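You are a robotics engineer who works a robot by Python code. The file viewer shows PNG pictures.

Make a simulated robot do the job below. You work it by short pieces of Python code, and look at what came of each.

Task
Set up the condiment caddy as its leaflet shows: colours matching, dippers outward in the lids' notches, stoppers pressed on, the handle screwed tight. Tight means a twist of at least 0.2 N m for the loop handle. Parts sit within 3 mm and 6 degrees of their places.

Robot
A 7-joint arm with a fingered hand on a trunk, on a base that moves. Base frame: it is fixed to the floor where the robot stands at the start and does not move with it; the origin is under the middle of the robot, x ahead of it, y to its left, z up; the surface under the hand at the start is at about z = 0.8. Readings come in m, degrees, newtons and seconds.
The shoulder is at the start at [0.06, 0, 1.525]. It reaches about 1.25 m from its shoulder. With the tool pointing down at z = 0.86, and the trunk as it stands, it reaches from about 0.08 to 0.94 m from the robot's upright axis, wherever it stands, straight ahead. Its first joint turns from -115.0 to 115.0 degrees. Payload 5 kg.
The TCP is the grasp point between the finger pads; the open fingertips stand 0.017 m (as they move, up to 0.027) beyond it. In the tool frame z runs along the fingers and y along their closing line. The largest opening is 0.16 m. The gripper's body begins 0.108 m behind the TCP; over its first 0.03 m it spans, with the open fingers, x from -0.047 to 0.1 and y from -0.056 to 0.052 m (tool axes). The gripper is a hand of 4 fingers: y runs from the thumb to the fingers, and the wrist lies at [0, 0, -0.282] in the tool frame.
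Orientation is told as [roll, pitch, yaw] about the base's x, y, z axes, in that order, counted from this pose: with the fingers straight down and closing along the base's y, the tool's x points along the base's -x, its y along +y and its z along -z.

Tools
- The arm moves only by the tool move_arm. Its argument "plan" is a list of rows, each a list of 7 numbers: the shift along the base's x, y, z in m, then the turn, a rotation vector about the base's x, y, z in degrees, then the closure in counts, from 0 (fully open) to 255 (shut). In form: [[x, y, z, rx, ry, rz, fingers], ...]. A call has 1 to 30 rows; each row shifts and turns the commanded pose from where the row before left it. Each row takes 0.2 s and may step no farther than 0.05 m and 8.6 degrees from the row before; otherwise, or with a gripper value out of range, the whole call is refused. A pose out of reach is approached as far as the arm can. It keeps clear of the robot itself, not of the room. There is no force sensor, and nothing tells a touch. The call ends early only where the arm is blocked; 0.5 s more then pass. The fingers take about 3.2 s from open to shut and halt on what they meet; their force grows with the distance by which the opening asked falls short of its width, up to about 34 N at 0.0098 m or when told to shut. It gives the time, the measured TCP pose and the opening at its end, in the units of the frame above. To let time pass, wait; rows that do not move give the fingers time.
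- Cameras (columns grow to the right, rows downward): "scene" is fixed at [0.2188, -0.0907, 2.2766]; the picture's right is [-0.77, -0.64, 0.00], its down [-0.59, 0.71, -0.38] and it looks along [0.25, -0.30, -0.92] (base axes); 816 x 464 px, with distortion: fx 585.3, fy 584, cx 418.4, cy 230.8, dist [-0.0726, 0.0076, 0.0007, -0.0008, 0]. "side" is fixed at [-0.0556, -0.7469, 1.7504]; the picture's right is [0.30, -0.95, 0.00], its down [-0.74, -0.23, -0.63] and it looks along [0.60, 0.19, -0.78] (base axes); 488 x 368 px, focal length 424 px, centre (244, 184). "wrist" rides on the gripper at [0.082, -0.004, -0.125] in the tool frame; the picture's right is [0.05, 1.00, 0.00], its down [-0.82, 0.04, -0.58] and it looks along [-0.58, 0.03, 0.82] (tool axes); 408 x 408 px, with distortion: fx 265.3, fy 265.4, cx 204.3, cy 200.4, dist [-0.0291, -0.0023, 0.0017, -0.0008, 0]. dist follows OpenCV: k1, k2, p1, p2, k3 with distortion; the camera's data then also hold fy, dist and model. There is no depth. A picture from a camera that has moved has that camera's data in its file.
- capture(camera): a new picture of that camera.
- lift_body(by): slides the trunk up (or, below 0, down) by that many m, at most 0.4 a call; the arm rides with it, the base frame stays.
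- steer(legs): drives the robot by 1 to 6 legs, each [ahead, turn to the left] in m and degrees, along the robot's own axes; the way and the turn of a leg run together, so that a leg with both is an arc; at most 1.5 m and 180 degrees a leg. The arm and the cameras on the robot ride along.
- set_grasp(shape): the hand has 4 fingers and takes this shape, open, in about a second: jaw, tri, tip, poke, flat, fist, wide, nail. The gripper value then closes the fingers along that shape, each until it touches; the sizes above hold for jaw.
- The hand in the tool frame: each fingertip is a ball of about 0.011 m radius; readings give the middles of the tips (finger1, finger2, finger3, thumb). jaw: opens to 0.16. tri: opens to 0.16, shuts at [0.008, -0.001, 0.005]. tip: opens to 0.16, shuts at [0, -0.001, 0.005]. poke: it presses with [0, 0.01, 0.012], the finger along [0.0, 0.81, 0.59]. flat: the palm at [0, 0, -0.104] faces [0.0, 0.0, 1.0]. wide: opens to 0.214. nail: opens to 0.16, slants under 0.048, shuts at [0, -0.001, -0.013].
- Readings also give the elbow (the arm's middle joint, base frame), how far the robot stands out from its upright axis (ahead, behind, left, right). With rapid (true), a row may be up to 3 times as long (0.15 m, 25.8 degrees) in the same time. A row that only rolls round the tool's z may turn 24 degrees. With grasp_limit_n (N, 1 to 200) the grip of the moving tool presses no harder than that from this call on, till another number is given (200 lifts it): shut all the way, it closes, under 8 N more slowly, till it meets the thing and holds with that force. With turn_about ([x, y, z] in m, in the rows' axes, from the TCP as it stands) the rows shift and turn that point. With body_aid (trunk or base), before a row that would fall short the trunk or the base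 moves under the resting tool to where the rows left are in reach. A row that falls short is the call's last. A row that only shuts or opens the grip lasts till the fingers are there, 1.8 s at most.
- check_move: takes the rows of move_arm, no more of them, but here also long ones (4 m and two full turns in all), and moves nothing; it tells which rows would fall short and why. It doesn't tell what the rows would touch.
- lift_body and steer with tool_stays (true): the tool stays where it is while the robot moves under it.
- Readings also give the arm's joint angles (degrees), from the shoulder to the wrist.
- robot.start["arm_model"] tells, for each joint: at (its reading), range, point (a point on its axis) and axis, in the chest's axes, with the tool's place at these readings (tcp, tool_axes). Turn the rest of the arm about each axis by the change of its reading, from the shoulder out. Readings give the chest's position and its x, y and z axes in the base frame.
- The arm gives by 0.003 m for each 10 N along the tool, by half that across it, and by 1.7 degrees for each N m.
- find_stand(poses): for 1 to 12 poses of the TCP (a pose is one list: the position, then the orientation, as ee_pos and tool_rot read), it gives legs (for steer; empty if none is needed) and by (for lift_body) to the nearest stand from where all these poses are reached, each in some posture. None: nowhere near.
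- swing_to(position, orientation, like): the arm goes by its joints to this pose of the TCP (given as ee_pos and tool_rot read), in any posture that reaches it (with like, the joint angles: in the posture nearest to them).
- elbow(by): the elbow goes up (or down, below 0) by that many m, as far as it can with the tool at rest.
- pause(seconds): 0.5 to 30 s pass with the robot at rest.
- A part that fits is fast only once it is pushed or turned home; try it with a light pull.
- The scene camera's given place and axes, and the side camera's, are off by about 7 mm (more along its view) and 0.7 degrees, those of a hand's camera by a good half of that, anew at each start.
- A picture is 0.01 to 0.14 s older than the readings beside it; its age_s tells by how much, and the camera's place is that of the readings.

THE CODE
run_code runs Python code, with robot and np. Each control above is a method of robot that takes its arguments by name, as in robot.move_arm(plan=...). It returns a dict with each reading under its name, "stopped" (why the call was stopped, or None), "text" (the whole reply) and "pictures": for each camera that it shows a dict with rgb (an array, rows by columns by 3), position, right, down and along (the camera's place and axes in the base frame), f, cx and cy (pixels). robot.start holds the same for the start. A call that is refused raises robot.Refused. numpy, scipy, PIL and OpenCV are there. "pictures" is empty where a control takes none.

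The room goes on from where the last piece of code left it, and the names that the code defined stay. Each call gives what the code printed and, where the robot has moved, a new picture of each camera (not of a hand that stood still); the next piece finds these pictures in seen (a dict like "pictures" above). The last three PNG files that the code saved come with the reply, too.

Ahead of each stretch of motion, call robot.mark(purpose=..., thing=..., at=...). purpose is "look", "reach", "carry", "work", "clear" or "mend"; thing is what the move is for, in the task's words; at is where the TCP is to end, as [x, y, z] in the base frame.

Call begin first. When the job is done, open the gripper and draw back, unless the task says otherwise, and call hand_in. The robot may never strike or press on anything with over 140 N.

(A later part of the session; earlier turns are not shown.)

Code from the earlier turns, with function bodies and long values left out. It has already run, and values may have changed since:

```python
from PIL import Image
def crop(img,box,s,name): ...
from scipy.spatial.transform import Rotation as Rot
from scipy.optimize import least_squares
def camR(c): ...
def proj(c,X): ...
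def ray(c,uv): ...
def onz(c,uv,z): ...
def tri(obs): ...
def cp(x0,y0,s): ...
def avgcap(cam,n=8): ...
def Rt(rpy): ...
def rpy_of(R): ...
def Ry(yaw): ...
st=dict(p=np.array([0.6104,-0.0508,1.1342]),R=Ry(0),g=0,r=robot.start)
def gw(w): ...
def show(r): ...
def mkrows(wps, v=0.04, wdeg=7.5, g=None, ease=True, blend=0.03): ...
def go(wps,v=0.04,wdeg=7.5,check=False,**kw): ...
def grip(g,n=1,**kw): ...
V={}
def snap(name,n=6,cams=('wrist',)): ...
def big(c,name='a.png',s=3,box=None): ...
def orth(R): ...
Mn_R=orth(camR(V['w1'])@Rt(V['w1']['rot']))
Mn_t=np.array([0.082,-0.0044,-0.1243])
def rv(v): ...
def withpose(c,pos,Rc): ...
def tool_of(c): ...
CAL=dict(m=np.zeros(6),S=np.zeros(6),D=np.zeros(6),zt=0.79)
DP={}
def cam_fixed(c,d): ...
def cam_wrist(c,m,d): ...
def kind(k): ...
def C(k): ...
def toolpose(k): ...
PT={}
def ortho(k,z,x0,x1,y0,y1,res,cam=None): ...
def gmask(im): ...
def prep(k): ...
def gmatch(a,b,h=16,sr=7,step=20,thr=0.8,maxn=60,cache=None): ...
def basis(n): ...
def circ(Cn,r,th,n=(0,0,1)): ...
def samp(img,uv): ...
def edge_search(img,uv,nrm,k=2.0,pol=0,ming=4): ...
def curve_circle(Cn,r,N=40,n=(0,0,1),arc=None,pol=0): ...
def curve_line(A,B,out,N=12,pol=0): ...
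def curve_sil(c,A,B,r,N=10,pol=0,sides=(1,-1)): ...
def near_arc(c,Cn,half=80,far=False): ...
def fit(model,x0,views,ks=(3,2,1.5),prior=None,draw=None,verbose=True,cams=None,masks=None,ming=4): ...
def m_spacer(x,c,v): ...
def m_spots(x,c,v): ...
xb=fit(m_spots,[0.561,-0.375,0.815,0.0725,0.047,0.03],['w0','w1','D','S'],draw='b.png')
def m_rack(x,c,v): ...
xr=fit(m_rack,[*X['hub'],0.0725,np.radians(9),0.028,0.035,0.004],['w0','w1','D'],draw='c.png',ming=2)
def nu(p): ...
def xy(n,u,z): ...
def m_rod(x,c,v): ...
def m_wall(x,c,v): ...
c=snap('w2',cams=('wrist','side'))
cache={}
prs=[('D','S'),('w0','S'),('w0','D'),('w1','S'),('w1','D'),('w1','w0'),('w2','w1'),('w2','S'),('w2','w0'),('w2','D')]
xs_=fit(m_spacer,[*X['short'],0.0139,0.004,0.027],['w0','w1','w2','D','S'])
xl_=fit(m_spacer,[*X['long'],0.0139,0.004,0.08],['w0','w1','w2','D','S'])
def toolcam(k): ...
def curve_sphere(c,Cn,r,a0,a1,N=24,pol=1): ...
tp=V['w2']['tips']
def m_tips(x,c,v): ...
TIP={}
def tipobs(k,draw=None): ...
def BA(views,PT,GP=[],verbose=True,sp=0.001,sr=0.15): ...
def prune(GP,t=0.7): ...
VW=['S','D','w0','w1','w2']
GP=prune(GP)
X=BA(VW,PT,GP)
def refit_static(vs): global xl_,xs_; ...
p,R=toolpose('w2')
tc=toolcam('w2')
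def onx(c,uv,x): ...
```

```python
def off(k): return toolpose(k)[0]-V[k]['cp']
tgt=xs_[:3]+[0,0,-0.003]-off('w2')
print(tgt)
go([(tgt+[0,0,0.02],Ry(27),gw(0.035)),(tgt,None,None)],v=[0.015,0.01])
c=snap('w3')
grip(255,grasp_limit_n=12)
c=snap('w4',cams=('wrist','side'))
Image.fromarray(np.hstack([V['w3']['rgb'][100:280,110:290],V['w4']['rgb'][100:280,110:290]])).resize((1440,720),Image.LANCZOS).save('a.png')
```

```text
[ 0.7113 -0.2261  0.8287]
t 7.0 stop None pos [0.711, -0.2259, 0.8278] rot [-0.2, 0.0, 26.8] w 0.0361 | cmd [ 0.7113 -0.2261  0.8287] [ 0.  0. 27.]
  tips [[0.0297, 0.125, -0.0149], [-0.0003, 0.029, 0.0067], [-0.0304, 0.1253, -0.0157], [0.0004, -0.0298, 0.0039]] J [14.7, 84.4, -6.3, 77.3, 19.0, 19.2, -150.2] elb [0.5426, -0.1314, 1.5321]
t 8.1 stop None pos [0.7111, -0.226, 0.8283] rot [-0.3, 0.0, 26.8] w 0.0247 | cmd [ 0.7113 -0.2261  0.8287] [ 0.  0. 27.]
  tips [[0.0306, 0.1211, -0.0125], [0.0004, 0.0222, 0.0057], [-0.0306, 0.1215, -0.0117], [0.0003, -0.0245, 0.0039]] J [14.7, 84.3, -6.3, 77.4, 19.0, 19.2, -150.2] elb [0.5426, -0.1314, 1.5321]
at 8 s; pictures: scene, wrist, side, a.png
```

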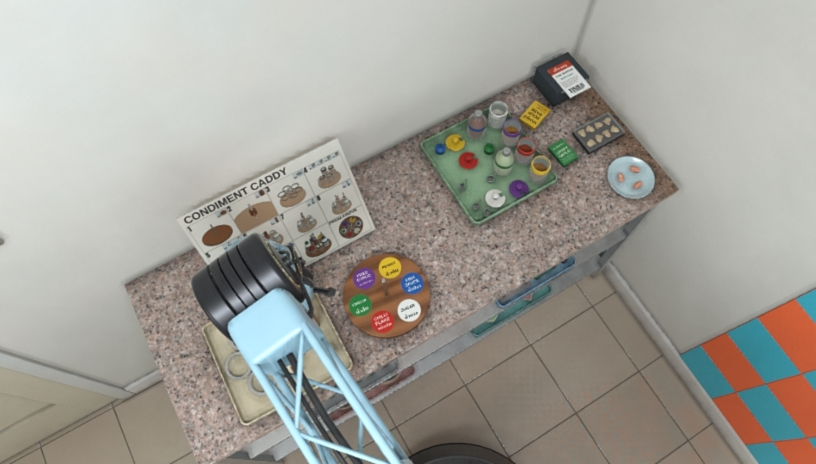

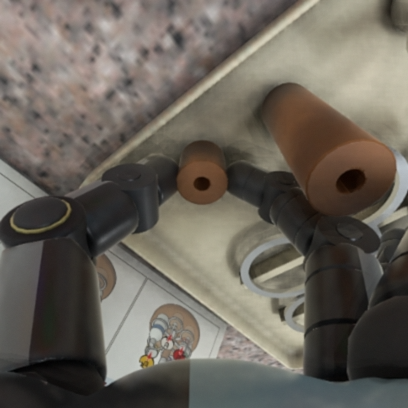

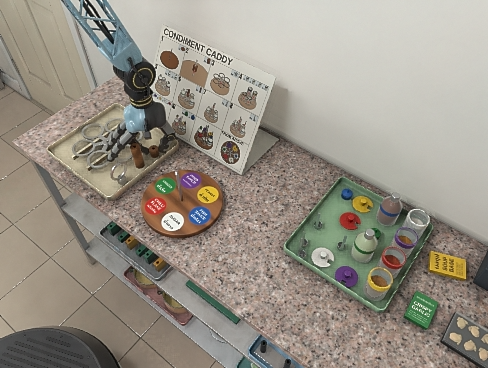

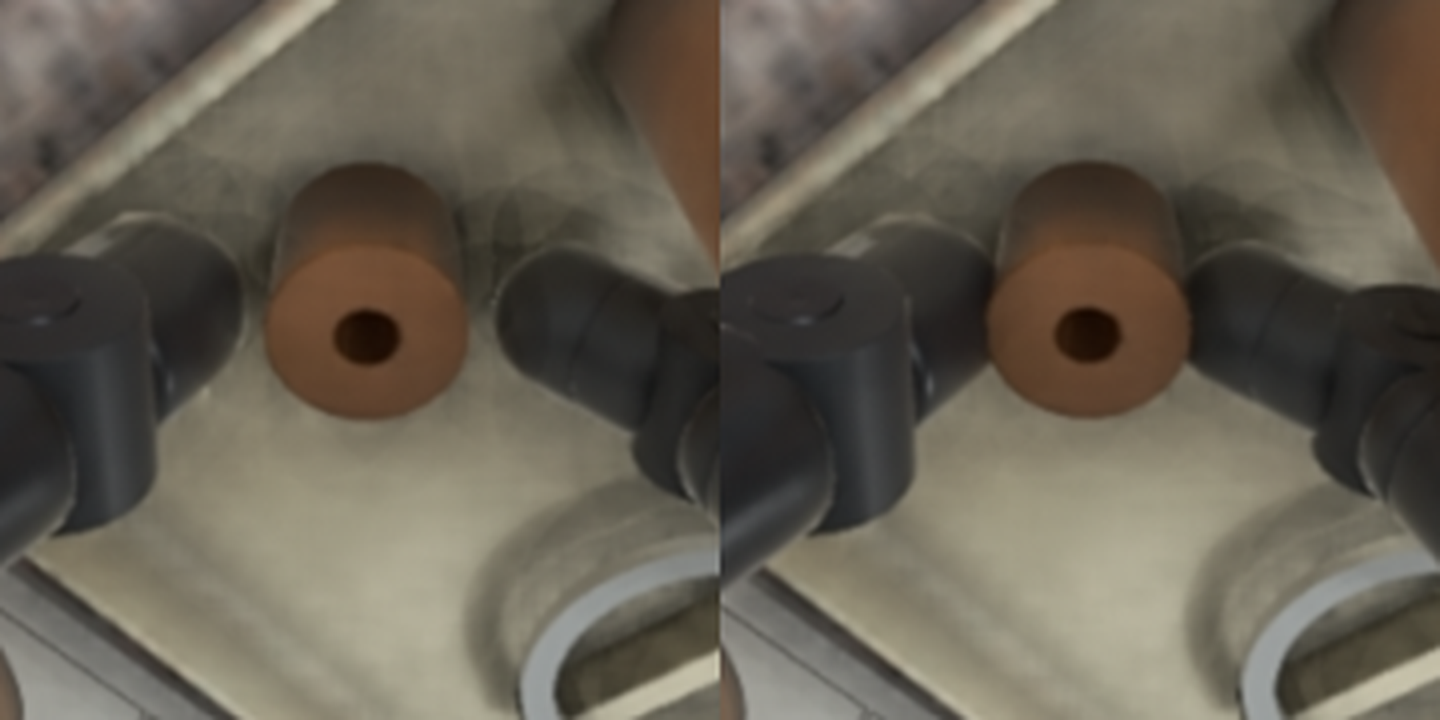

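```python
for k,uv in dict(short=(110+367/4,100+336/4)).items(): PT[k].append(('w3',np.array(uv)))
tipobs('w3')
cache={}
GP+=[g for g in [gmatch(a,b,cache=cache,step=10,maxn=30) for a,b in [('w3','w2'),('w3','w0'),('w3','S')]] if g]
VW+=['w3']
X=BA(VW,PT,GP,verbose=False); GP=prune(GP); X=BA(VW,PT,GP)
refit_static(VW)
xb=fit(m_spots,xb+[0.003,-0.003,0.002,0,0,0],['w0','w1','D','S'],ks=(4,3,2,1.5))
p,R=toolpose('w3'); st_tool=R.T@(xs_[:3]-p); print('spacer top in tool',st_tool,X['rodtop'])
robot.mark(purpose='carry',thing='short spacer',at=[xb[0],xb[1],0.842])
go([(st['p']+[0,0,0.09],None,None),([xb[0]+0.03,xb[1]+0.03,0.985],Ry(-12),None),([xb[0],xb[1],0.978],Ry(-20),None)],v=[0.035,0.04,0.025])
c=snap('w5',n=8,cams=('wrist','side')); big(c)
```

```text
x [-0.0006 -0.0006 -0.0004 -0.0005] sd(mm) [0.07 0.06 0.1  0.06] n 48 mad px 0.17
w3 w2 76 0.93 [-0.6  0.9] [2.1 1.3]
w3 w0 30 0.9 [-0.7  0.7] [2.3 1.9]
w3 S 21 0.89 [-0.7  0.8] [0.2 0.3]
mad 0.21 0.13 495 tips [-1.2  1.3 -0.5  0.1  0.8 -0.7  0.7 -0.4]
mount [-5.68  0.76 -1.71 -0.26  0.35 -0.23] sd [0.53 0.4  0.81 0.09 0.09 0.19]
S [-0.89 -3.57 -2.06  0.08 -0.55 -1.2 ] D [-2.47  1.59  3.28  0.08 -0.23 -0.56] zt 0.7991 0.0013
w0 [-0.51 -0.06 -0.71  0.01  0.03 -0.09] true-cmd [-0.3  0.3 -0.8] [-0.01  0.04 -0.05]
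w1 [0.59 0.51 0.88 0.05 0.02 0.02] true-cmd [ 0.9  2.  -1.6] [ 0.25  0.27 -0.08]
w2 [-0.5   0.05  0.02 -0.04  0.01  0.02] true-cmd [-0.6 -0.7 -1.3] [ 0.21  0.03 -0.16]
w3 [ 0.47 -0.47 -0.2   0.01 -0.03  0.1 ] true-cmd [-0.3  0.1 -1.4] [-0.11 -0.17 -0.06]
x [ 0.7102 -0.2267  0.8303  0.014   0.0044  0.0269] sd(mm) [0.06 0.03 0.12 0.03 0.04 0.21] n 443 mad px 0.15
x [ 0.6582 -0.2021  0.8826  0.0139  0.0044  0.0795] sd(mm) [0.02 0.04 0.07 0.02 0.03 0.24] n 443 mad px 0.21
x [ 0.5635 -0.3773  0.8175  0.0731  0.0413  0.0294] sd(mm) [0.05 0.07 0.13 0.05 0.7  0.04] n 495 mad px 0.23
spacer top in tool [ 0.001  -0.0003 -0.003 ] [ 0.5628 -0.3767  0.9357]
t 11.2 stop None pos [0.5649, -0.3783, 0.9788] rot [0.1, -0.1, -19.7] w 0.0247 | cmd [ 0.5635 -0.3773  0.978 ] [  0.   0. -20.]
  tips [[0.0297, 0.0945, 0.0051], [0.0, 0.0221, 0.0046], [-0.0309, 0.0947, 0.0048], [0.0003, -0.0245, 0.0039]] J [28.9, 65.8, -10.0, 100.0, 33.2, 17.1, -135.3] elb [0.4679, -0.2342, 1.6897]
at 11 s; pictures: scene, wrist, side, a.png
```

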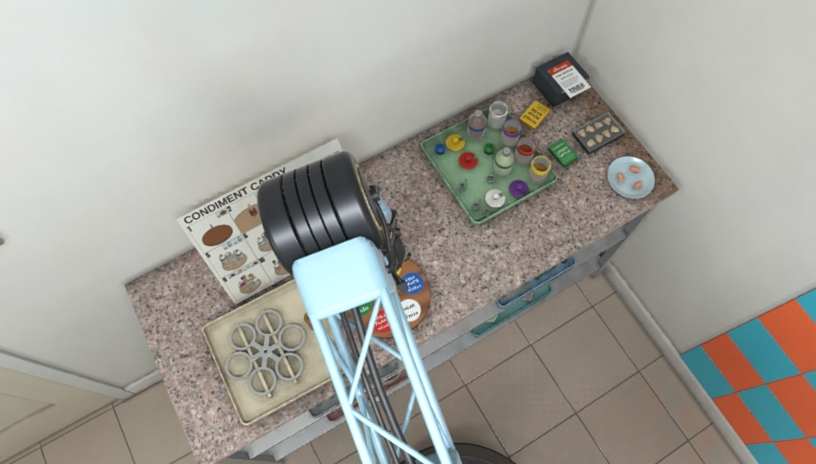

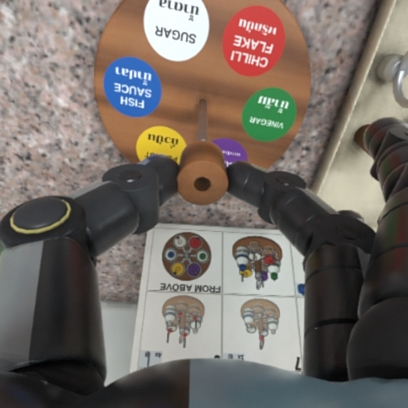

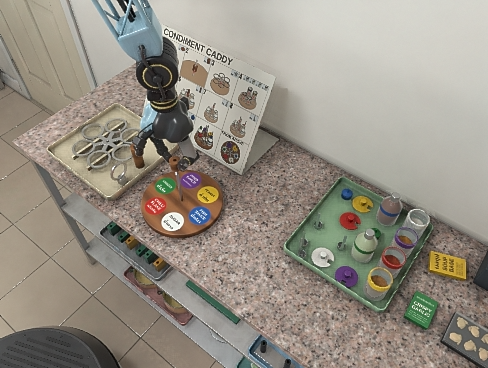

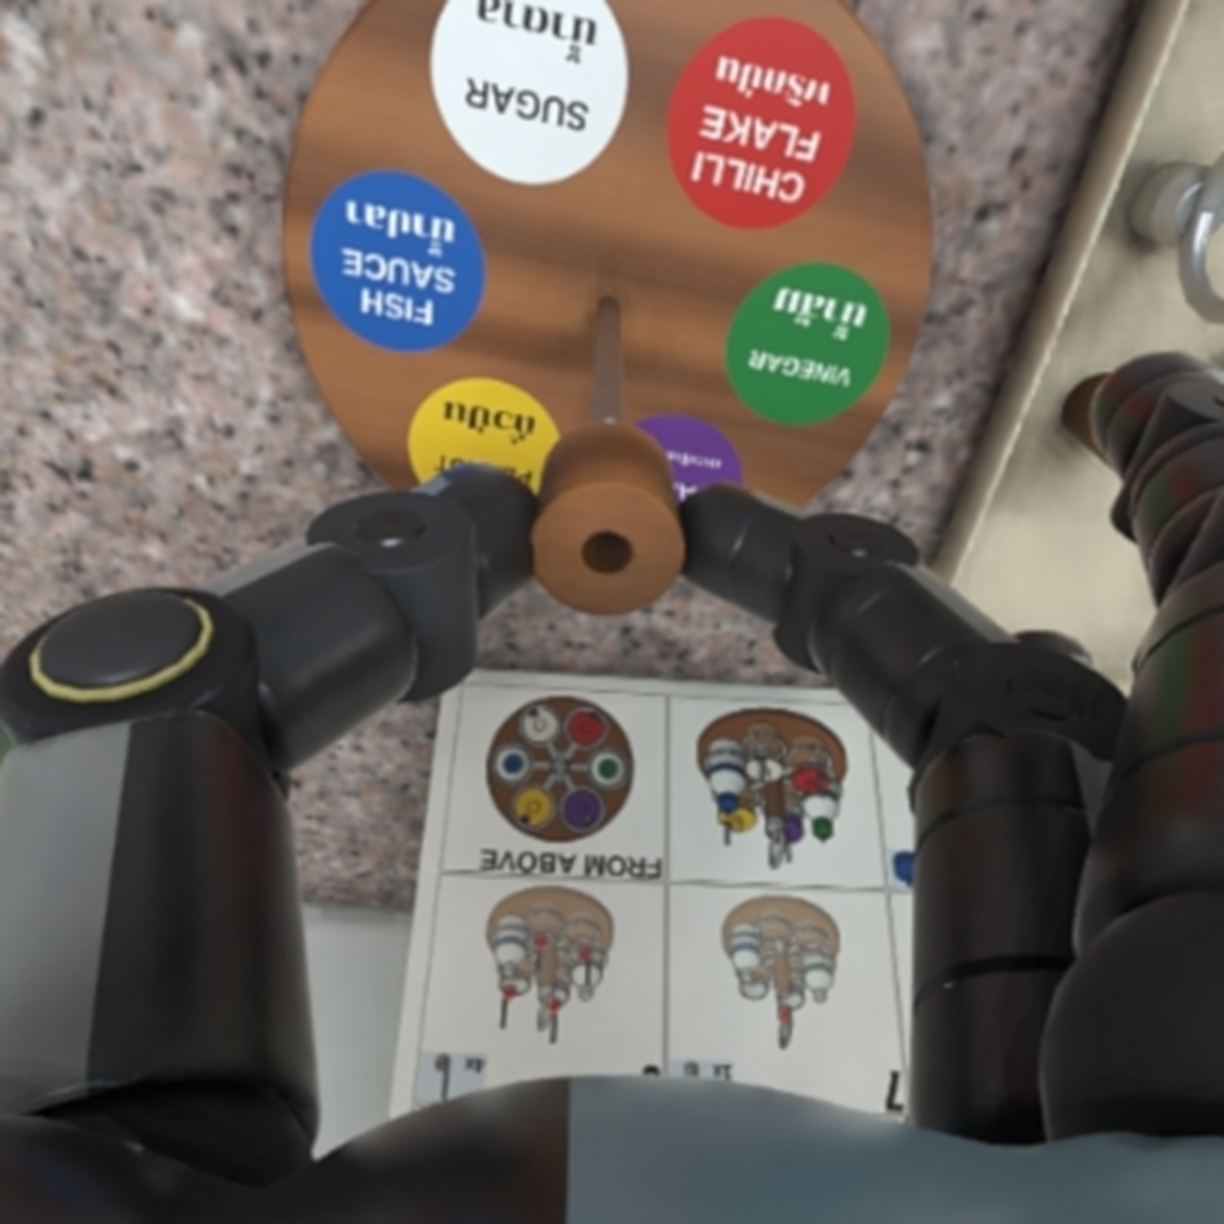

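```python
c=V['w5']
Image.fromarray(c['rgb']).crop((130,222,305,375)).rotate(180).resize((1400,1224),Image.LANCZOS).save('c.png')
def addview(k,refs,n=30,step=12,sr=7):
    global GP,X
    cache={}
    GP+=[g for g in [gmatch(k,b,cache=cache,step=step,maxn=n,sr=sr) for b in refs] if g]
    VW.append(k); X=BA(VW,PT,GP,verbose=False); GP=prune(GP); X=BA(VW,PT,GP)
addview('w5',['S','D','w1','w2'])
xb=fit(m_spots,xb,['w0','w1','D','S','w5'],ks=(3,2,1.5))
xb5=fit(m_spots,xb,['w5'],ks=(2,1.5),prior=lambda x:[(x[2]-xb[2])/1e-5],draw='a.png')
xrod=fit(m_rod,[xb[0],xb[1],0.0039],['w1','D','w5'],ks=(1.5,1.2,1),ming=2)
def axis_of(a,b): v=np.array([a,b,1.]); return v/np.linalg.norm(v)
def m_spH(h):
    def m(x,c,v):
        top=np.array(x[:3]); n=axis_of(x[3],x[4]); bot=top-n*h
        return [curve_circle(top,0.01395,24,n=n,arc=near_arc(c,top,65,True)),curve_circle(top,0.0044,24,n=n,pol=1),curve_circle(bot,0.01395,20,n=n,arc=near_arc(c,bot,75)),curve_circle(top,0.01395,12,n=n,arc=near_arc(c,top,60))]+curve_sil(c,top-n*h*0.55,bot,0.01395,6)
    return m
p,R=toolpose('w5'); t0=p+R@st_tool
xh=fit(m_spH(0.0269),[*t0,0,0],['w5'],draw='b.png',ming=2)
print('pred top',t0,'in tool',R.T@(xh[:3]-p))
xh2=fit(m_spH(0.0269),[*t0,0,0],['w5'],ming=2,prior=lambda x:[(x[2]-t0[2])/1e-5])
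```

```text
w5 S 101 0.95 [ 0.2 -0.1] [0.2 0.2]
w5 D 84 0.91 [ 0.2 -0.1] [0.1 0.2]
w5 w1 4 0.91 [ 0.8 -0.1] [0.1 0.3]
mad 0.21 0.12 558 tips [-1.2  1.3 -0.5  0.1  0.8 -0.7  0.7 -0.4]
mount [-5.71  0.72 -1.73 -0.26  0.36 -0.26] sd [0.52 0.36 0.8  0.08 0.08 0.17]
S [-0.83 -3.8  -2.14  0.08 -0.55 -1.18] D [-2.2   1.42  3.2   0.08 -0.23 -0.55] zt 0.7992 0.0012
w0 [-0.5  -0.09 -0.71  0.01  0.02 -0.1 ] true-cmd [-0.3  0.3 -0.8] [-0.01  0.03 -0.06]
w1 [0.66 0.51 0.92 0.05 0.01 0.01] true-cmd [ 0.9  2.  -1.6] [ 0.25  0.26 -0.09]
w2 [-0.46  0.06  0.05 -0.03  0.    0.01] true-cmd [-0.5 -0.7 -1.3] [ 0.22  0.02 -0.17]
w3 [ 0.54 -0.46 -0.14  0.02 -0.03  0.07] true-cmd [-0.3  0.1 -1.3] [-0.1  -0.17 -0.09]
w5 [-0.19  0.01 -0.15 -0.01  0.04  0.08] true-cmd [ 1.6 -1.  -0.5] [ 0.06 -0.11  0.22]
x [ 0.5636 -0.3773  0.8174  0.0729  0.0409  0.0294] sd(mm) [0.04 0.04 0.11 0.04 0.47 0.03] n 641 mad px 0.23
x [ 0.5636 -0.3773  0.8174  0.0728  0.0402  0.0294] sd(mm) [0.05 0.05 0.01 0.05 0.64 0.03] n 148 mad px 0.21
x [ 0.5637 -0.3773  0.004 ] sd(mm) [0.05 0.06 0.04] n 119 mad px 0.22
x [ 0.5635 -0.3778  0.9814 -0.0112 -0.0024] sd(mm) [0.14 0.06 0.24 3.45 3.68] n 88 mad px 0.12
pred top [ 0.5641 -0.3784  0.9805] in tool [ 0.0017 -0.     -0.0039]
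x [ 0.564  -0.378   0.9805 -0.0164  0.0054] sd(mm) [0.04 0.05 0.01 3.86 4.  ] n 89 mad px 0.16
at 11 s; pictures: c.png, a.png, b.png
```

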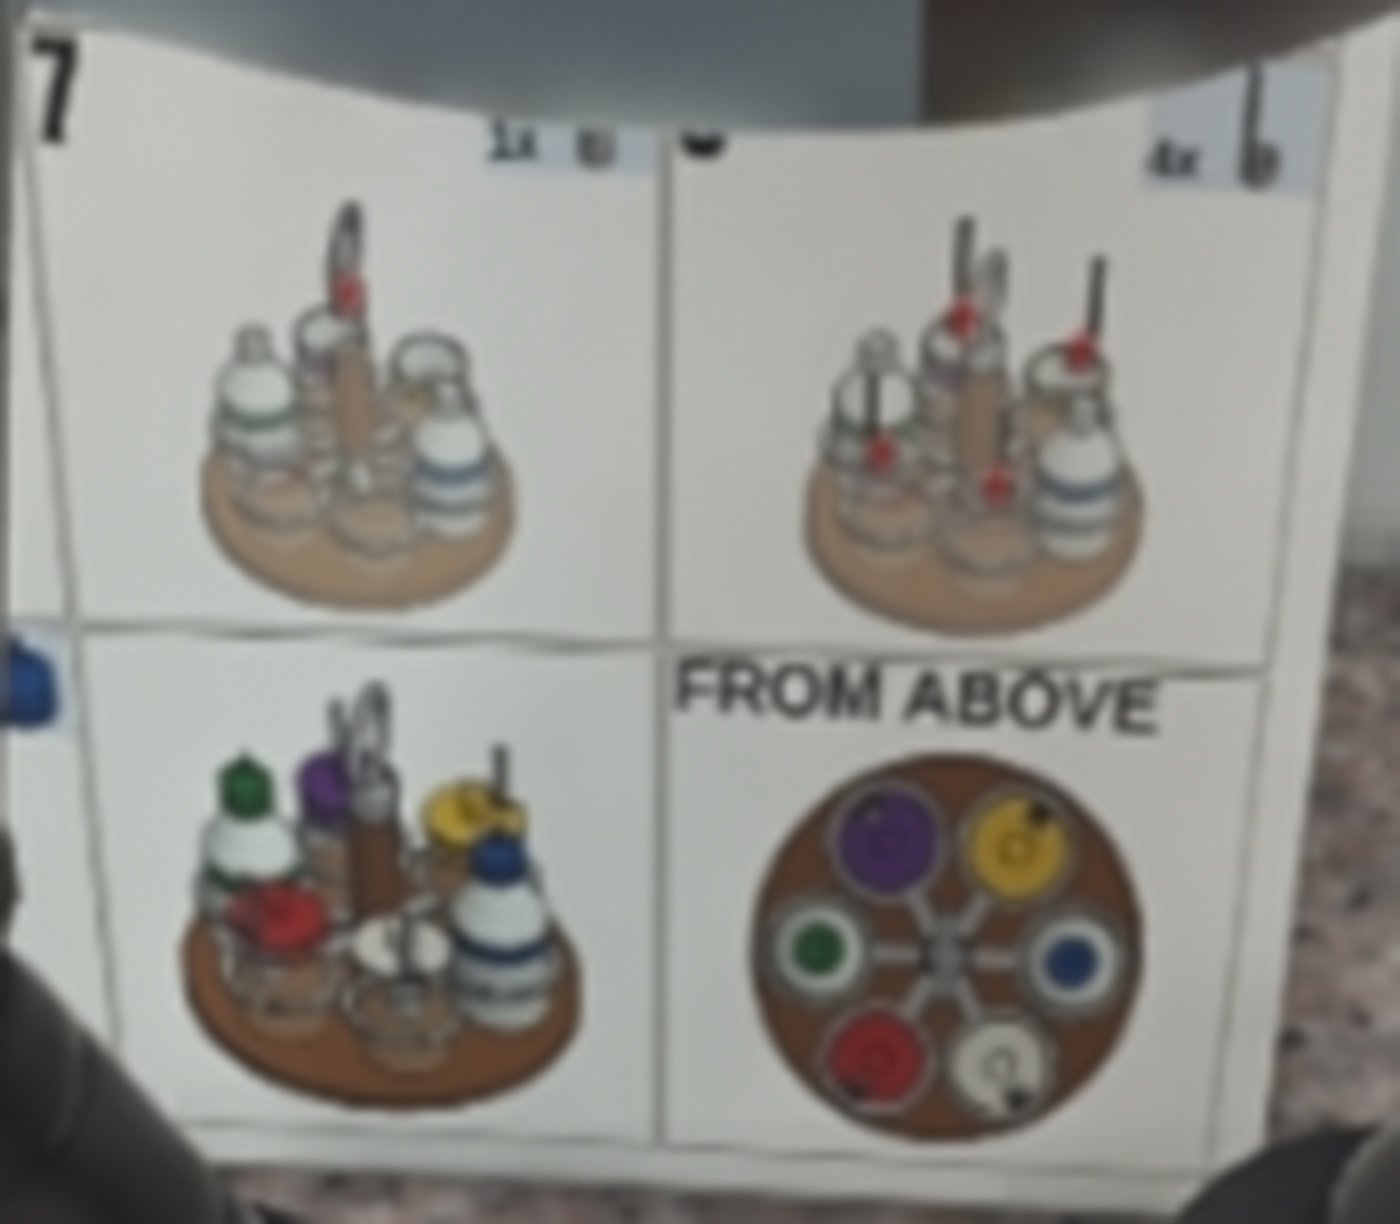

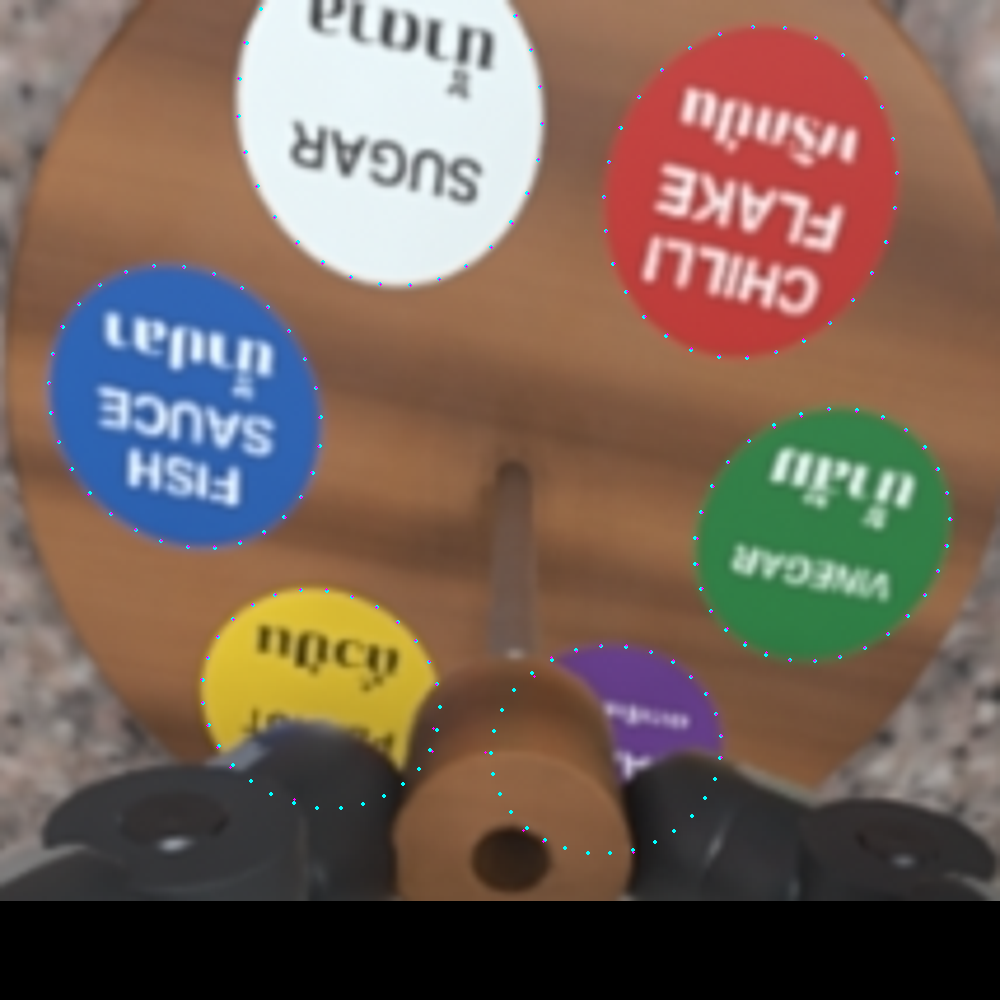

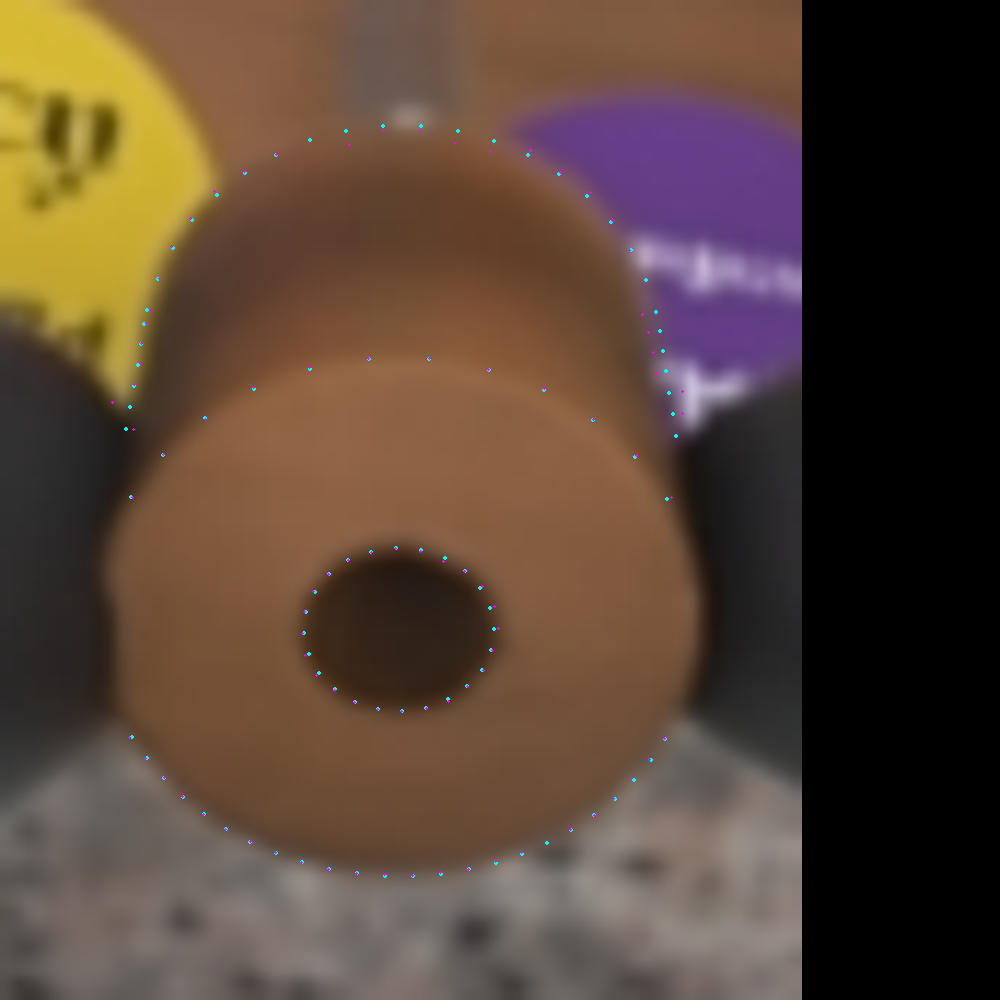

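```python
import io,contextlib
def quiet(f,*a,**k):
    with contextlib.redirect_stdout(io.StringIO()): return f(*a,**k)
REFC={}
def locate(k,refs=('S','D'),sr=7,step=12,sp=0.001,srot=0.15,extra=None):
    for it in range(2):
        cache=dict(REFC)
        G=[g for g in [quiet(gmatch,k,b,cache=cache,step=step,maxn=80,sr=sr if it==0 else 4) for b in refs] if g]
        for b in refs: REFC[b]=cache[b]
        if not G: print('no matches'); DP.setdefault(k,np.zeros(6)); return
        Wd=[np.atleast_2d(onz(C(b),ub,CAL['zt'])) for _,ua,b,ub,sg in G]; Wd=np.vstack(Wd); U=np.vstack([g[1] for g in G])
        def f(d,raw=False):
            e=(np.atleast_2d(onz(cam_wrist(V[k],CAL['m'],d),U,CAL['zt']))-Wd)[:,:2].ravel()/0.0003
            if raw: return e
            return np.r_[np.sign(e)*np.sqrt(np.log1p(e*e)),d[:3]/sp,d[3:]/np.radians(srot)]
        s=least_squares(f,DP.get(k,np.zeros(6)),x_scale=0.001); DP[k]=s.x
    sd=np.sqrt(np.diag(np.linalg.inv(s.jac.T@s.jac)))
    p,R=toolpose(k)
    print(k,'n',len(U),'mad mm',(np.median(abs(f(s.x,True)))*0.3).round(2),'d',(s.x[:3]*1000).round(1),np.degrees(s.x[3:]).round(2),'sd',(sd[:3]*1000).round(2),'| true-cmd',((p-V[k]['cp'])*1000).round(1),np.degrees(Rot.from_matrix(R@V[k]['cR'].T).as_rotvec()).round(2))
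def basefit(k,draw=None):
    return fit(m_spots,xb,[k],ks=(2,1.5),prior=lambda x:[(x[2]-xb[2])/1e-5,(x[3]-xb[3])/1e-4],draw=draw)
go([(st['p']+[-0.0005,0.0006,-0.014],None,None)],v=0.008)
snap('w6',n=8); locate('w6'); basefit('w6')
p,R=toolpose('w6'); t0=p+R@np.array([0.0014,0,-0.0035])
xh=fit(m_spH(0.0269),[*t0,0,0],['w6'],draw='b.png',ming=2,prior=lambda x:[(x[2]-t0[2])/3e-4]); print('bottom',xh[:3]-axis_of(*xh[3:])*0.0269)
```

```text
t 12.2 stop None pos [0.5661, -0.3774, 0.9659] rot [0.1, -0.1, -20.2] w 0.0247 | cmd [ 0.563  -0.3767  0.964 ] [  0.   0. -20.]
  tips [[0.0297, 0.0945, 0.0051], [0.0, 0.0221, 0.0046], [-0.0309, 0.0947, 0.0048], [0.0003, -0.0245, 0.0039]] J [29.2, 67.2, -9.6, 99.2, 33.2, 16.3, -134.8] elb [0.4703, -0.239, 1.6787]
w6 n 158 mad mm 0.04 d [-0.1 -0.4 -0.5] [-0.    0.03 -0.06] sd [0.14 0.15 0.14] | true-cmd [ 1.8  0.  -0.6] [-0.03 -0.1  -0.25]
x [ 0.5635 -0.3773  0.8174  0.0728  0.0408  0.0294] sd(mm) [0.05 0.05 0.01 0.04 0.61 0.03] n 144 mad px 0.22
x [ 0.5635 -0.3762  0.9668 -0.0143  0.0109] sd(mm) [0.11 0.06 0.19 3.65 3.58] n 90 mad px 0.15
bottom [ 0.5639 -0.3765  0.9399]
at 12 s; pictures: scene, wrist, side, b.png
```

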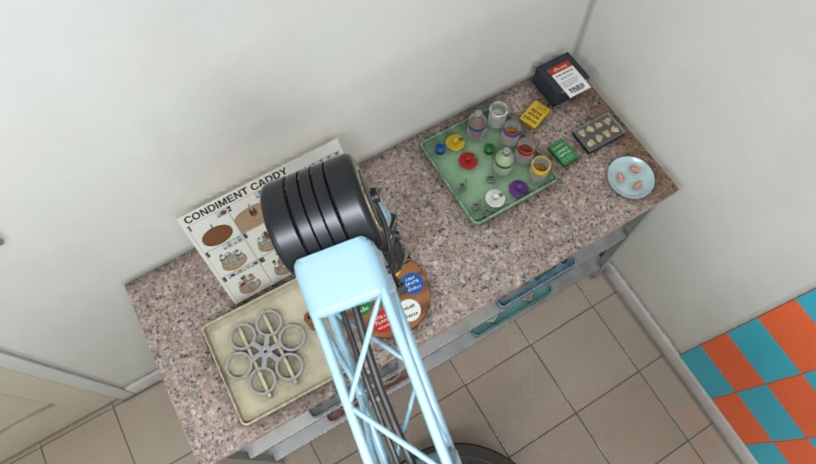

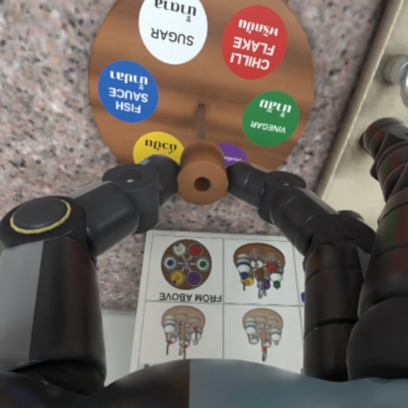

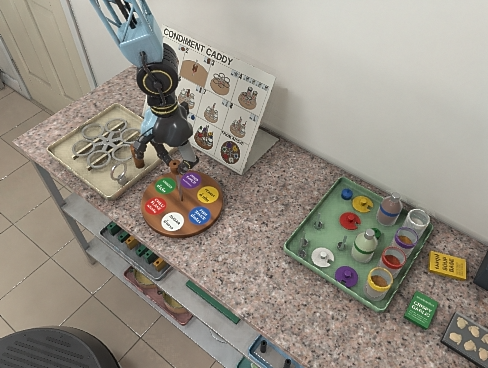

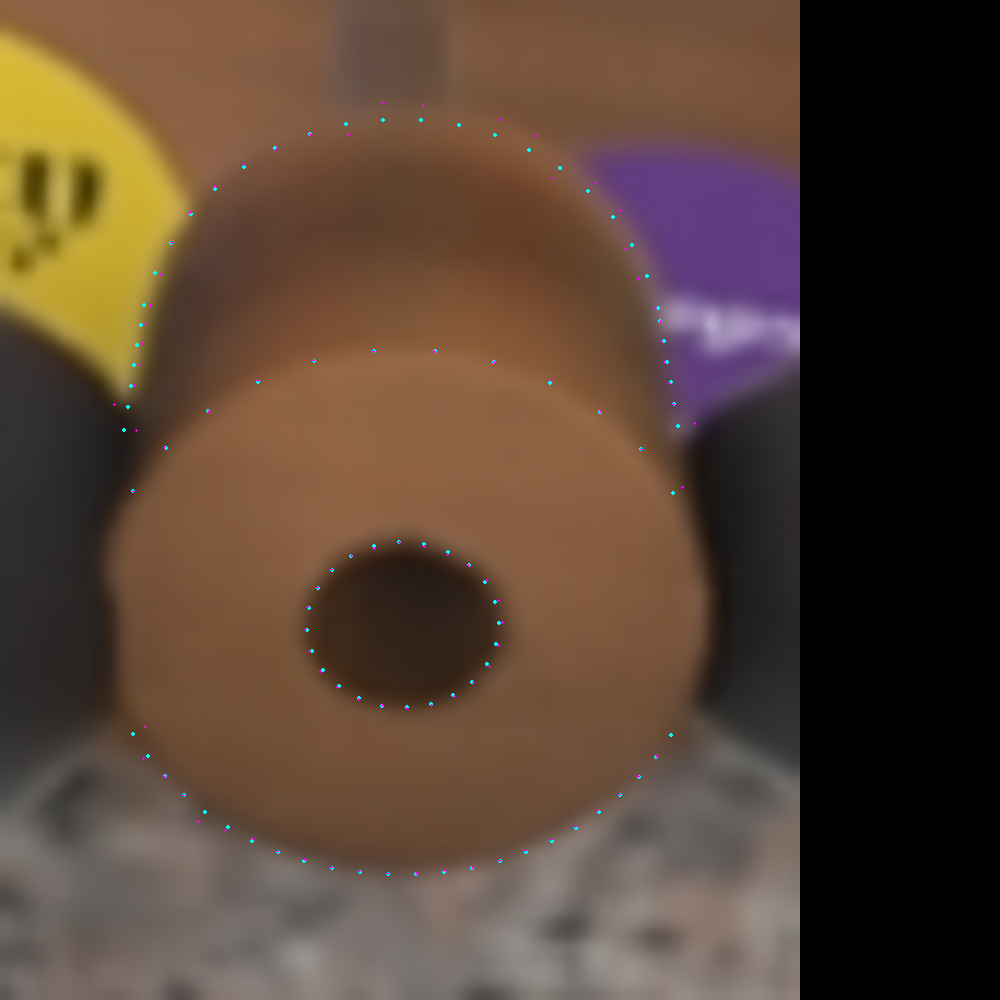

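```python
p0=st['p'].copy()
go([(p0+[-0.0003,-0.0007,-0.002],None,None),(p0+[-0.0003,-0.0007,-0.014],None,None)],v=[0.001,0.003])
def spcheck(k,h,tt,draw='b.png'):
    p,R=toolpose(k); t0=p+R@np.array(tt)
    xh=fit(m_spH(h),[*t0,0,0],[k],draw=draw,ming=2,ks=(4,3,2,1.5),prior=lambda x:[(x[2]-t0[2])/1e-3]); print('bottom',xh[:3]-axis_of(*xh[3:])*h,'top in tool',R.T@(xh[:3]-p)); return xh
snap('w7'); locate('w7'); basefit('w7'); spcheck('w7',0.0269,[0.0014,0,-0.0035])
```

```text
t 14.1 stop None pos [0.5638, -0.3788, 0.9487] rot [0.1, 0.0, -20.2] w 0.0247 | cmd [ 0.5627 -0.3774  0.95  ] [  0.   0. -20.]
  tips [[0.0297, 0.0945, 0.0051], [0.0, 0.0221, 0.0046], [-0.0309, 0.0947, 0.0048], [0.0004, -0.024, 0.0029]] J [29.8, 68.8, -9.0, 98.2, 33.0, 15.7, -134.8] elb [0.4751, -0.245, 1.6659]
w7 n 148 mad mm 0.05 d [-0.6  0.1  0.9] [-0.16  0.07 -0.06] sd [0.13 0.15 0.12] | true-cmd [ 1.1 -0.4 -1.4] [ 0.03 -0.09 -0.23]
x [ 0.5636 -0.3773  0.8174  0.0729  0.0405  0.0294] sd(mm) [0.05 0.05 0.01 0.04 0.63 0.03] n 142 mad px 0.23
x [ 0.563  -0.3774  0.9512 -0.0686  0.03  ] sd(mm) [0.16 0.06 0.28 4.68 3.03] n 87 mad px 0.17
bottom [ 0.5648 -0.3782  0.9244] top in tool [ 0.001   0.0001 -0.0026]
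at 14 s; pictures: scene, wrist, side, b.png
```

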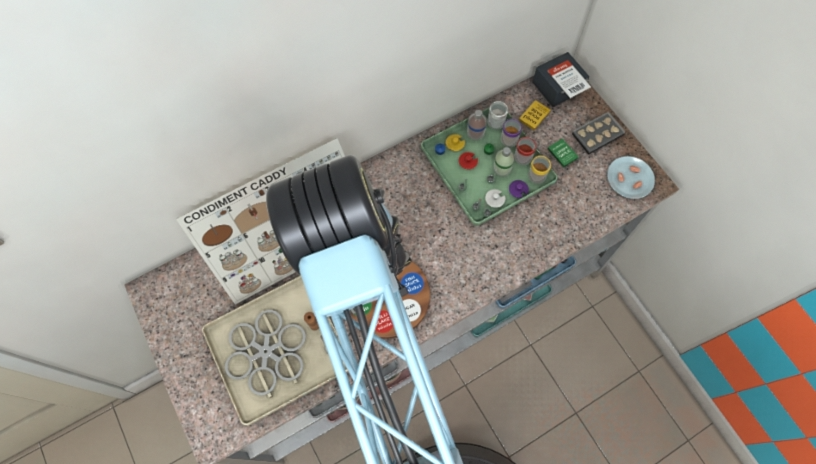

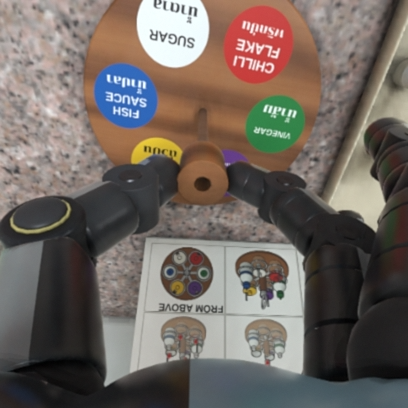

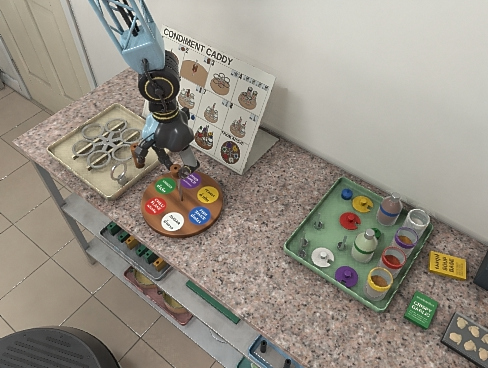

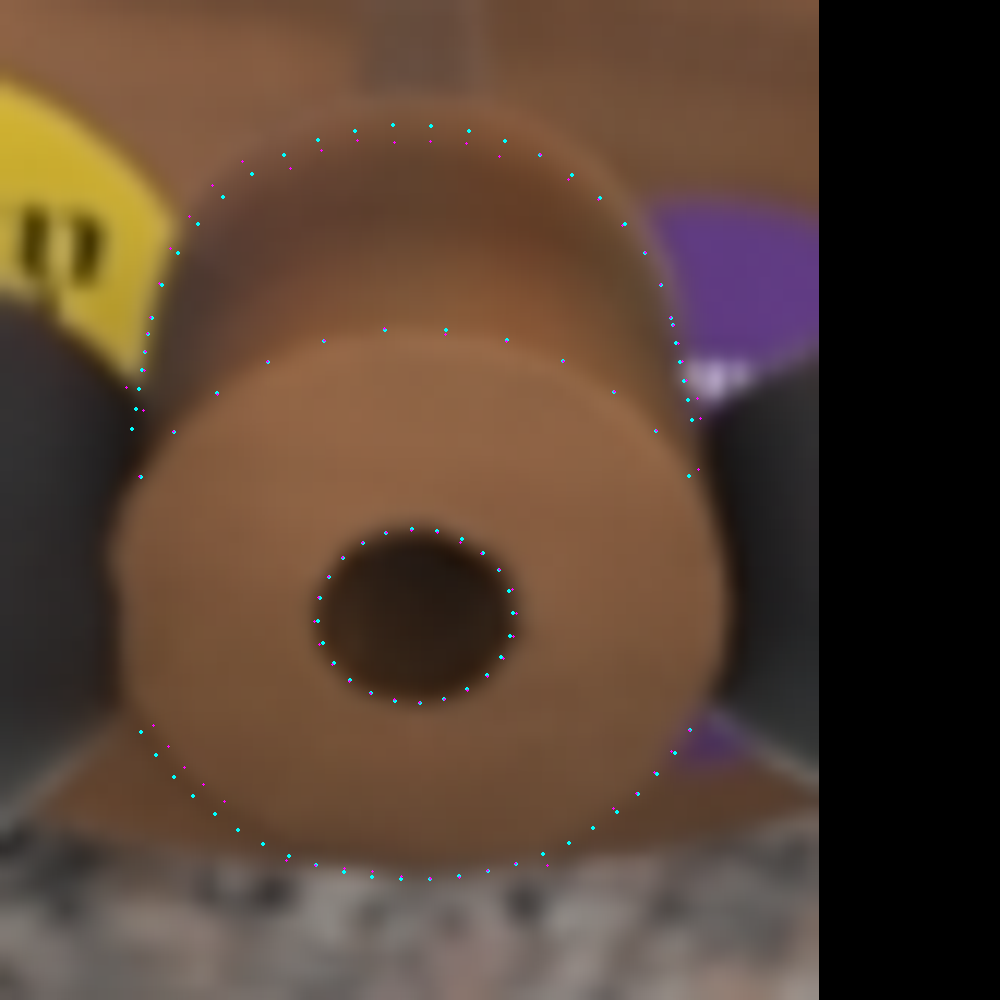

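```python
p0=st['p'].copy()
go([([p0[0]-0.0002,p0[1]+0.0002,0.855],None,gw(0.017)),([p0[0]-0.0002,p0[1]+0.0002,0.8425],None,None)],v=[0.014,0.005])
snap('w8',cams=('wrist','side')); locate('w8'); basefit('w8'); spcheck('w8',0.0269,[0.0014,0,-0.0035])
```

```text
t 16.8 stop None pos [0.5615, -0.3788, 0.8423] rot [0.1, -0.1, -20.2] w 0.0238 | cmd [ 0.5625 -0.3772  0.8425] [  0.   0. -20.]
  tips [[0.0301, 0.0964, 0.004], [0.0003, 0.0213, 0.006], [-0.0296, 0.0962, 0.004], [0.0004, -0.024, 0.0029]] J [31.6, 80.1, -6.9, 89.4, 33.5, 12.6, -135.4] elb [0.4813, -0.2666, 1.5638]
w8 n 22 mad mm 0.09 d [-0.4  0.7  0.7] [ 0.1   0.01 -0.01] sd [0.28 0.38 0.39] | true-cmd [-0.6 -1.3 -0.5] [ 0.13 -0.2  -0.19]
x [ 0.5634 -0.3774  0.8174  0.0729  0.0413  0.0295] sd(mm) [0.03 0.03 0.01 0.03 0.44 0.02] n 140 mad px 0.22
x [ 0.5624 -0.3774  0.8459 -0.0103  0.0152] sd(mm) [0.16 0.07 0.28 3.7  3.55] n 73 mad px 0.22
bottom [ 0.5626 -0.3778  0.819 ] top in tool [-0.      0.0012 -0.0039]
at 17 s; pictures: scene, wrist, side, b.png
```

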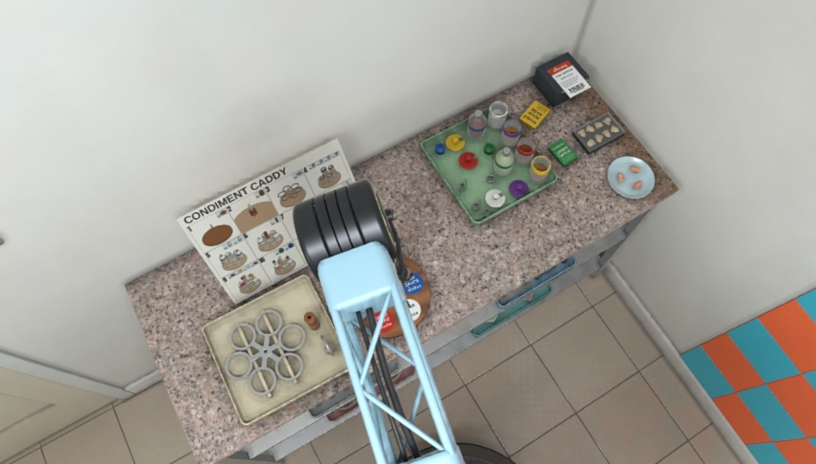

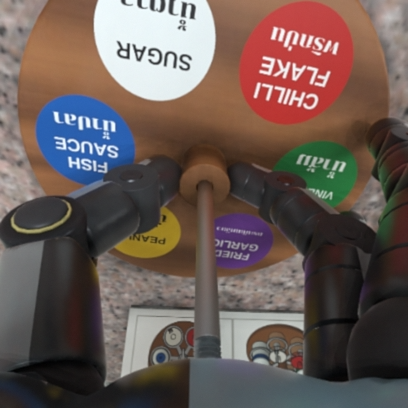

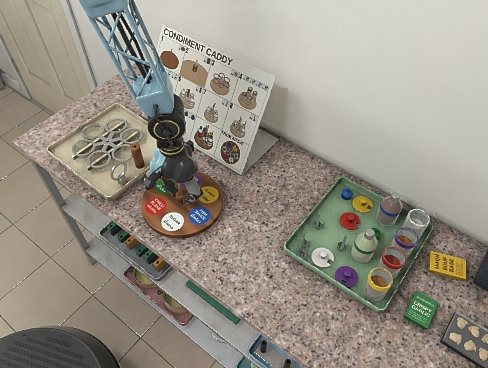

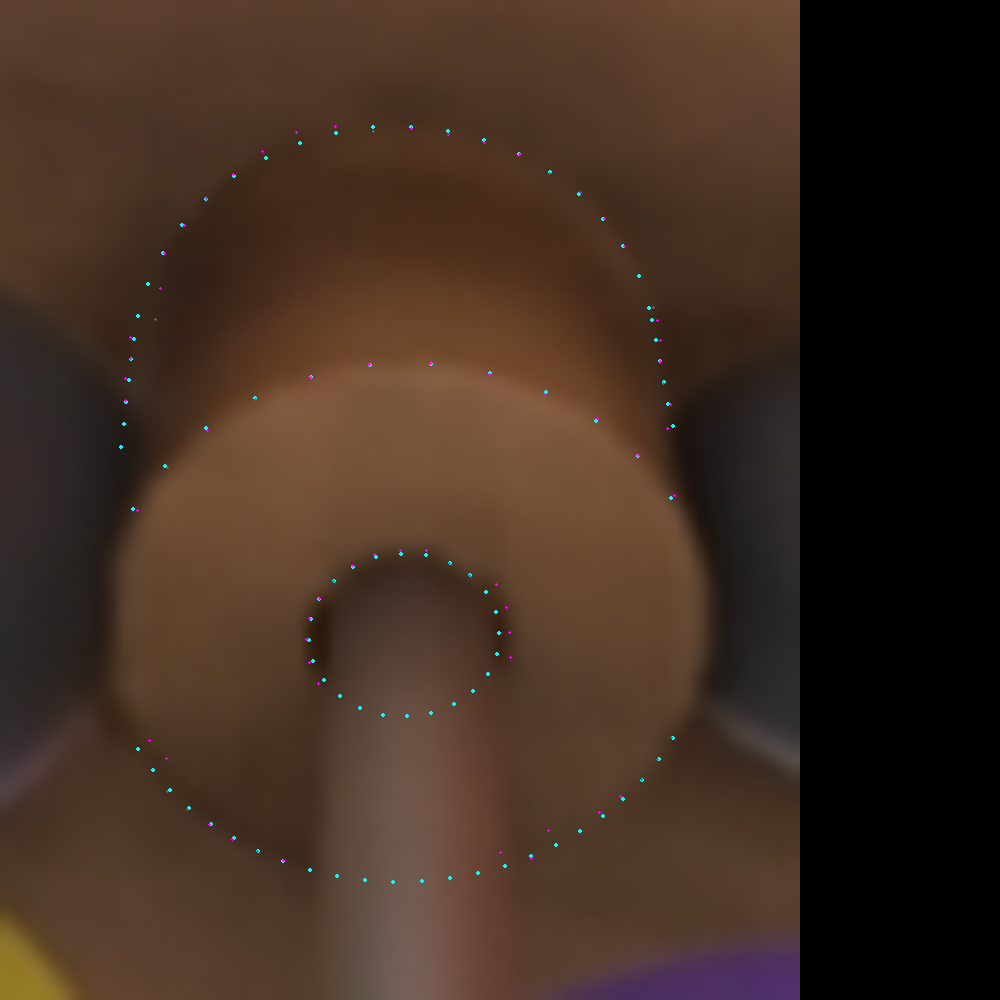

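```python
xr=fit(m_rack,xr+[0.002,-0.002,0.002,0,0,0,0,0],['w0','w1','D'],ks=(3,2,1.5),ming=2)
robot.mark(purpose='clear',thing='short spacer',at=[0.5625,-0.3772,0.96])
grip(gw(0.038))
yawr=np.degrees(xr[4])-30
go([([st['p'][0],st['p'][1],0.955],None,gw(0.08))],v=0.04)
robot.mark(purpose='reach',thing='ring rack',at=[xr[0],xr[1],0.824])
go([([xr[0]-0.005,xr[1]-0.015,0.935],Ry(yawr),gw(0.104)),([xr[0],xr[1],0.865],None,None)],v=[0.048,0.03])
c=snap('w9',cams=('wrist','side')); big(c); locate('w9',refs=('S','D','w0'))
```

```text
x [ 0.705  -0.073   0.8214  0.073   0.1338  0.0282  0.0346  0.0038] sd(mm) [0.06 0.05 0.15 0.04 0.47 0.05 0.06 0.09] n 572 mad px 0.1
t 18.3 stop None pos [0.561, -0.3793, 0.842] rot [0.1, -0.1, -20.2] w 0.0366 | cmd [ 0.5625 -0.3772  0.8425] [  0.   0. -20.]
  tips [[0.0306, 0.119, -0.0094], [0.0003, 0.0301, 0.0058], [-0.03, 0.1245, -0.0139], [-0.0001, -0.0315, 0.0037]] J [31.6, 80.1, -6.9, 89.4, 33.5, 12.6, -135.4] elb [0.4812, -0.2651, 1.5657]
t 19.6 stop None pos [0.565, -0.3779, 0.9554] rot [0.1, -0.1, -20.2] w 0.0792 | cmd [ 0.5625 -0.3772  0.955 ] [  0.   0. -20.]
  tips [[0.03, 0.1222, -0.0119], [0.0003, 0.0496, 0.0075], [-0.03, 0.1232, -0.0141], [0.0001, -0.0522, 0.0037]] J [29.5, 68.1, -9.3, 98.7, 33.5, 15.9, -135.3] elb [0.4743, -0.2426, 1.6708]
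t 22.3 stop None pos [0.706, -0.0742, 0.8647] rot [-0.1, 0.0, -22.6] w 0.1034 | cmd [ 0.705 -0.073  0.865] [  0.    0.  -22.3]
  tips [[0.03, 0.1222, -0.0119], [0.0004, 0.0621, 0.0068], [-0.0296, 0.1221, -0.0126], [0.0003, -0.0649, 0.0036]] J [-3.3, 79.7, -12.8, 87.5, 44.4, 18.1, -109.6] elb [0.5588, 0.019, 1.5769]
w9 n 128 mad mm 0.07 d [-0.5  0.8 -0.8] [-0.01 -0.1  -0.06] sd [0.26 0.25 0.31] | true-cmd [ 1.5 -0.7 -1.2] [-0.06  0.02 -0.1 ]
at 22 s; pictures: scene, wrist, side, a.png
```

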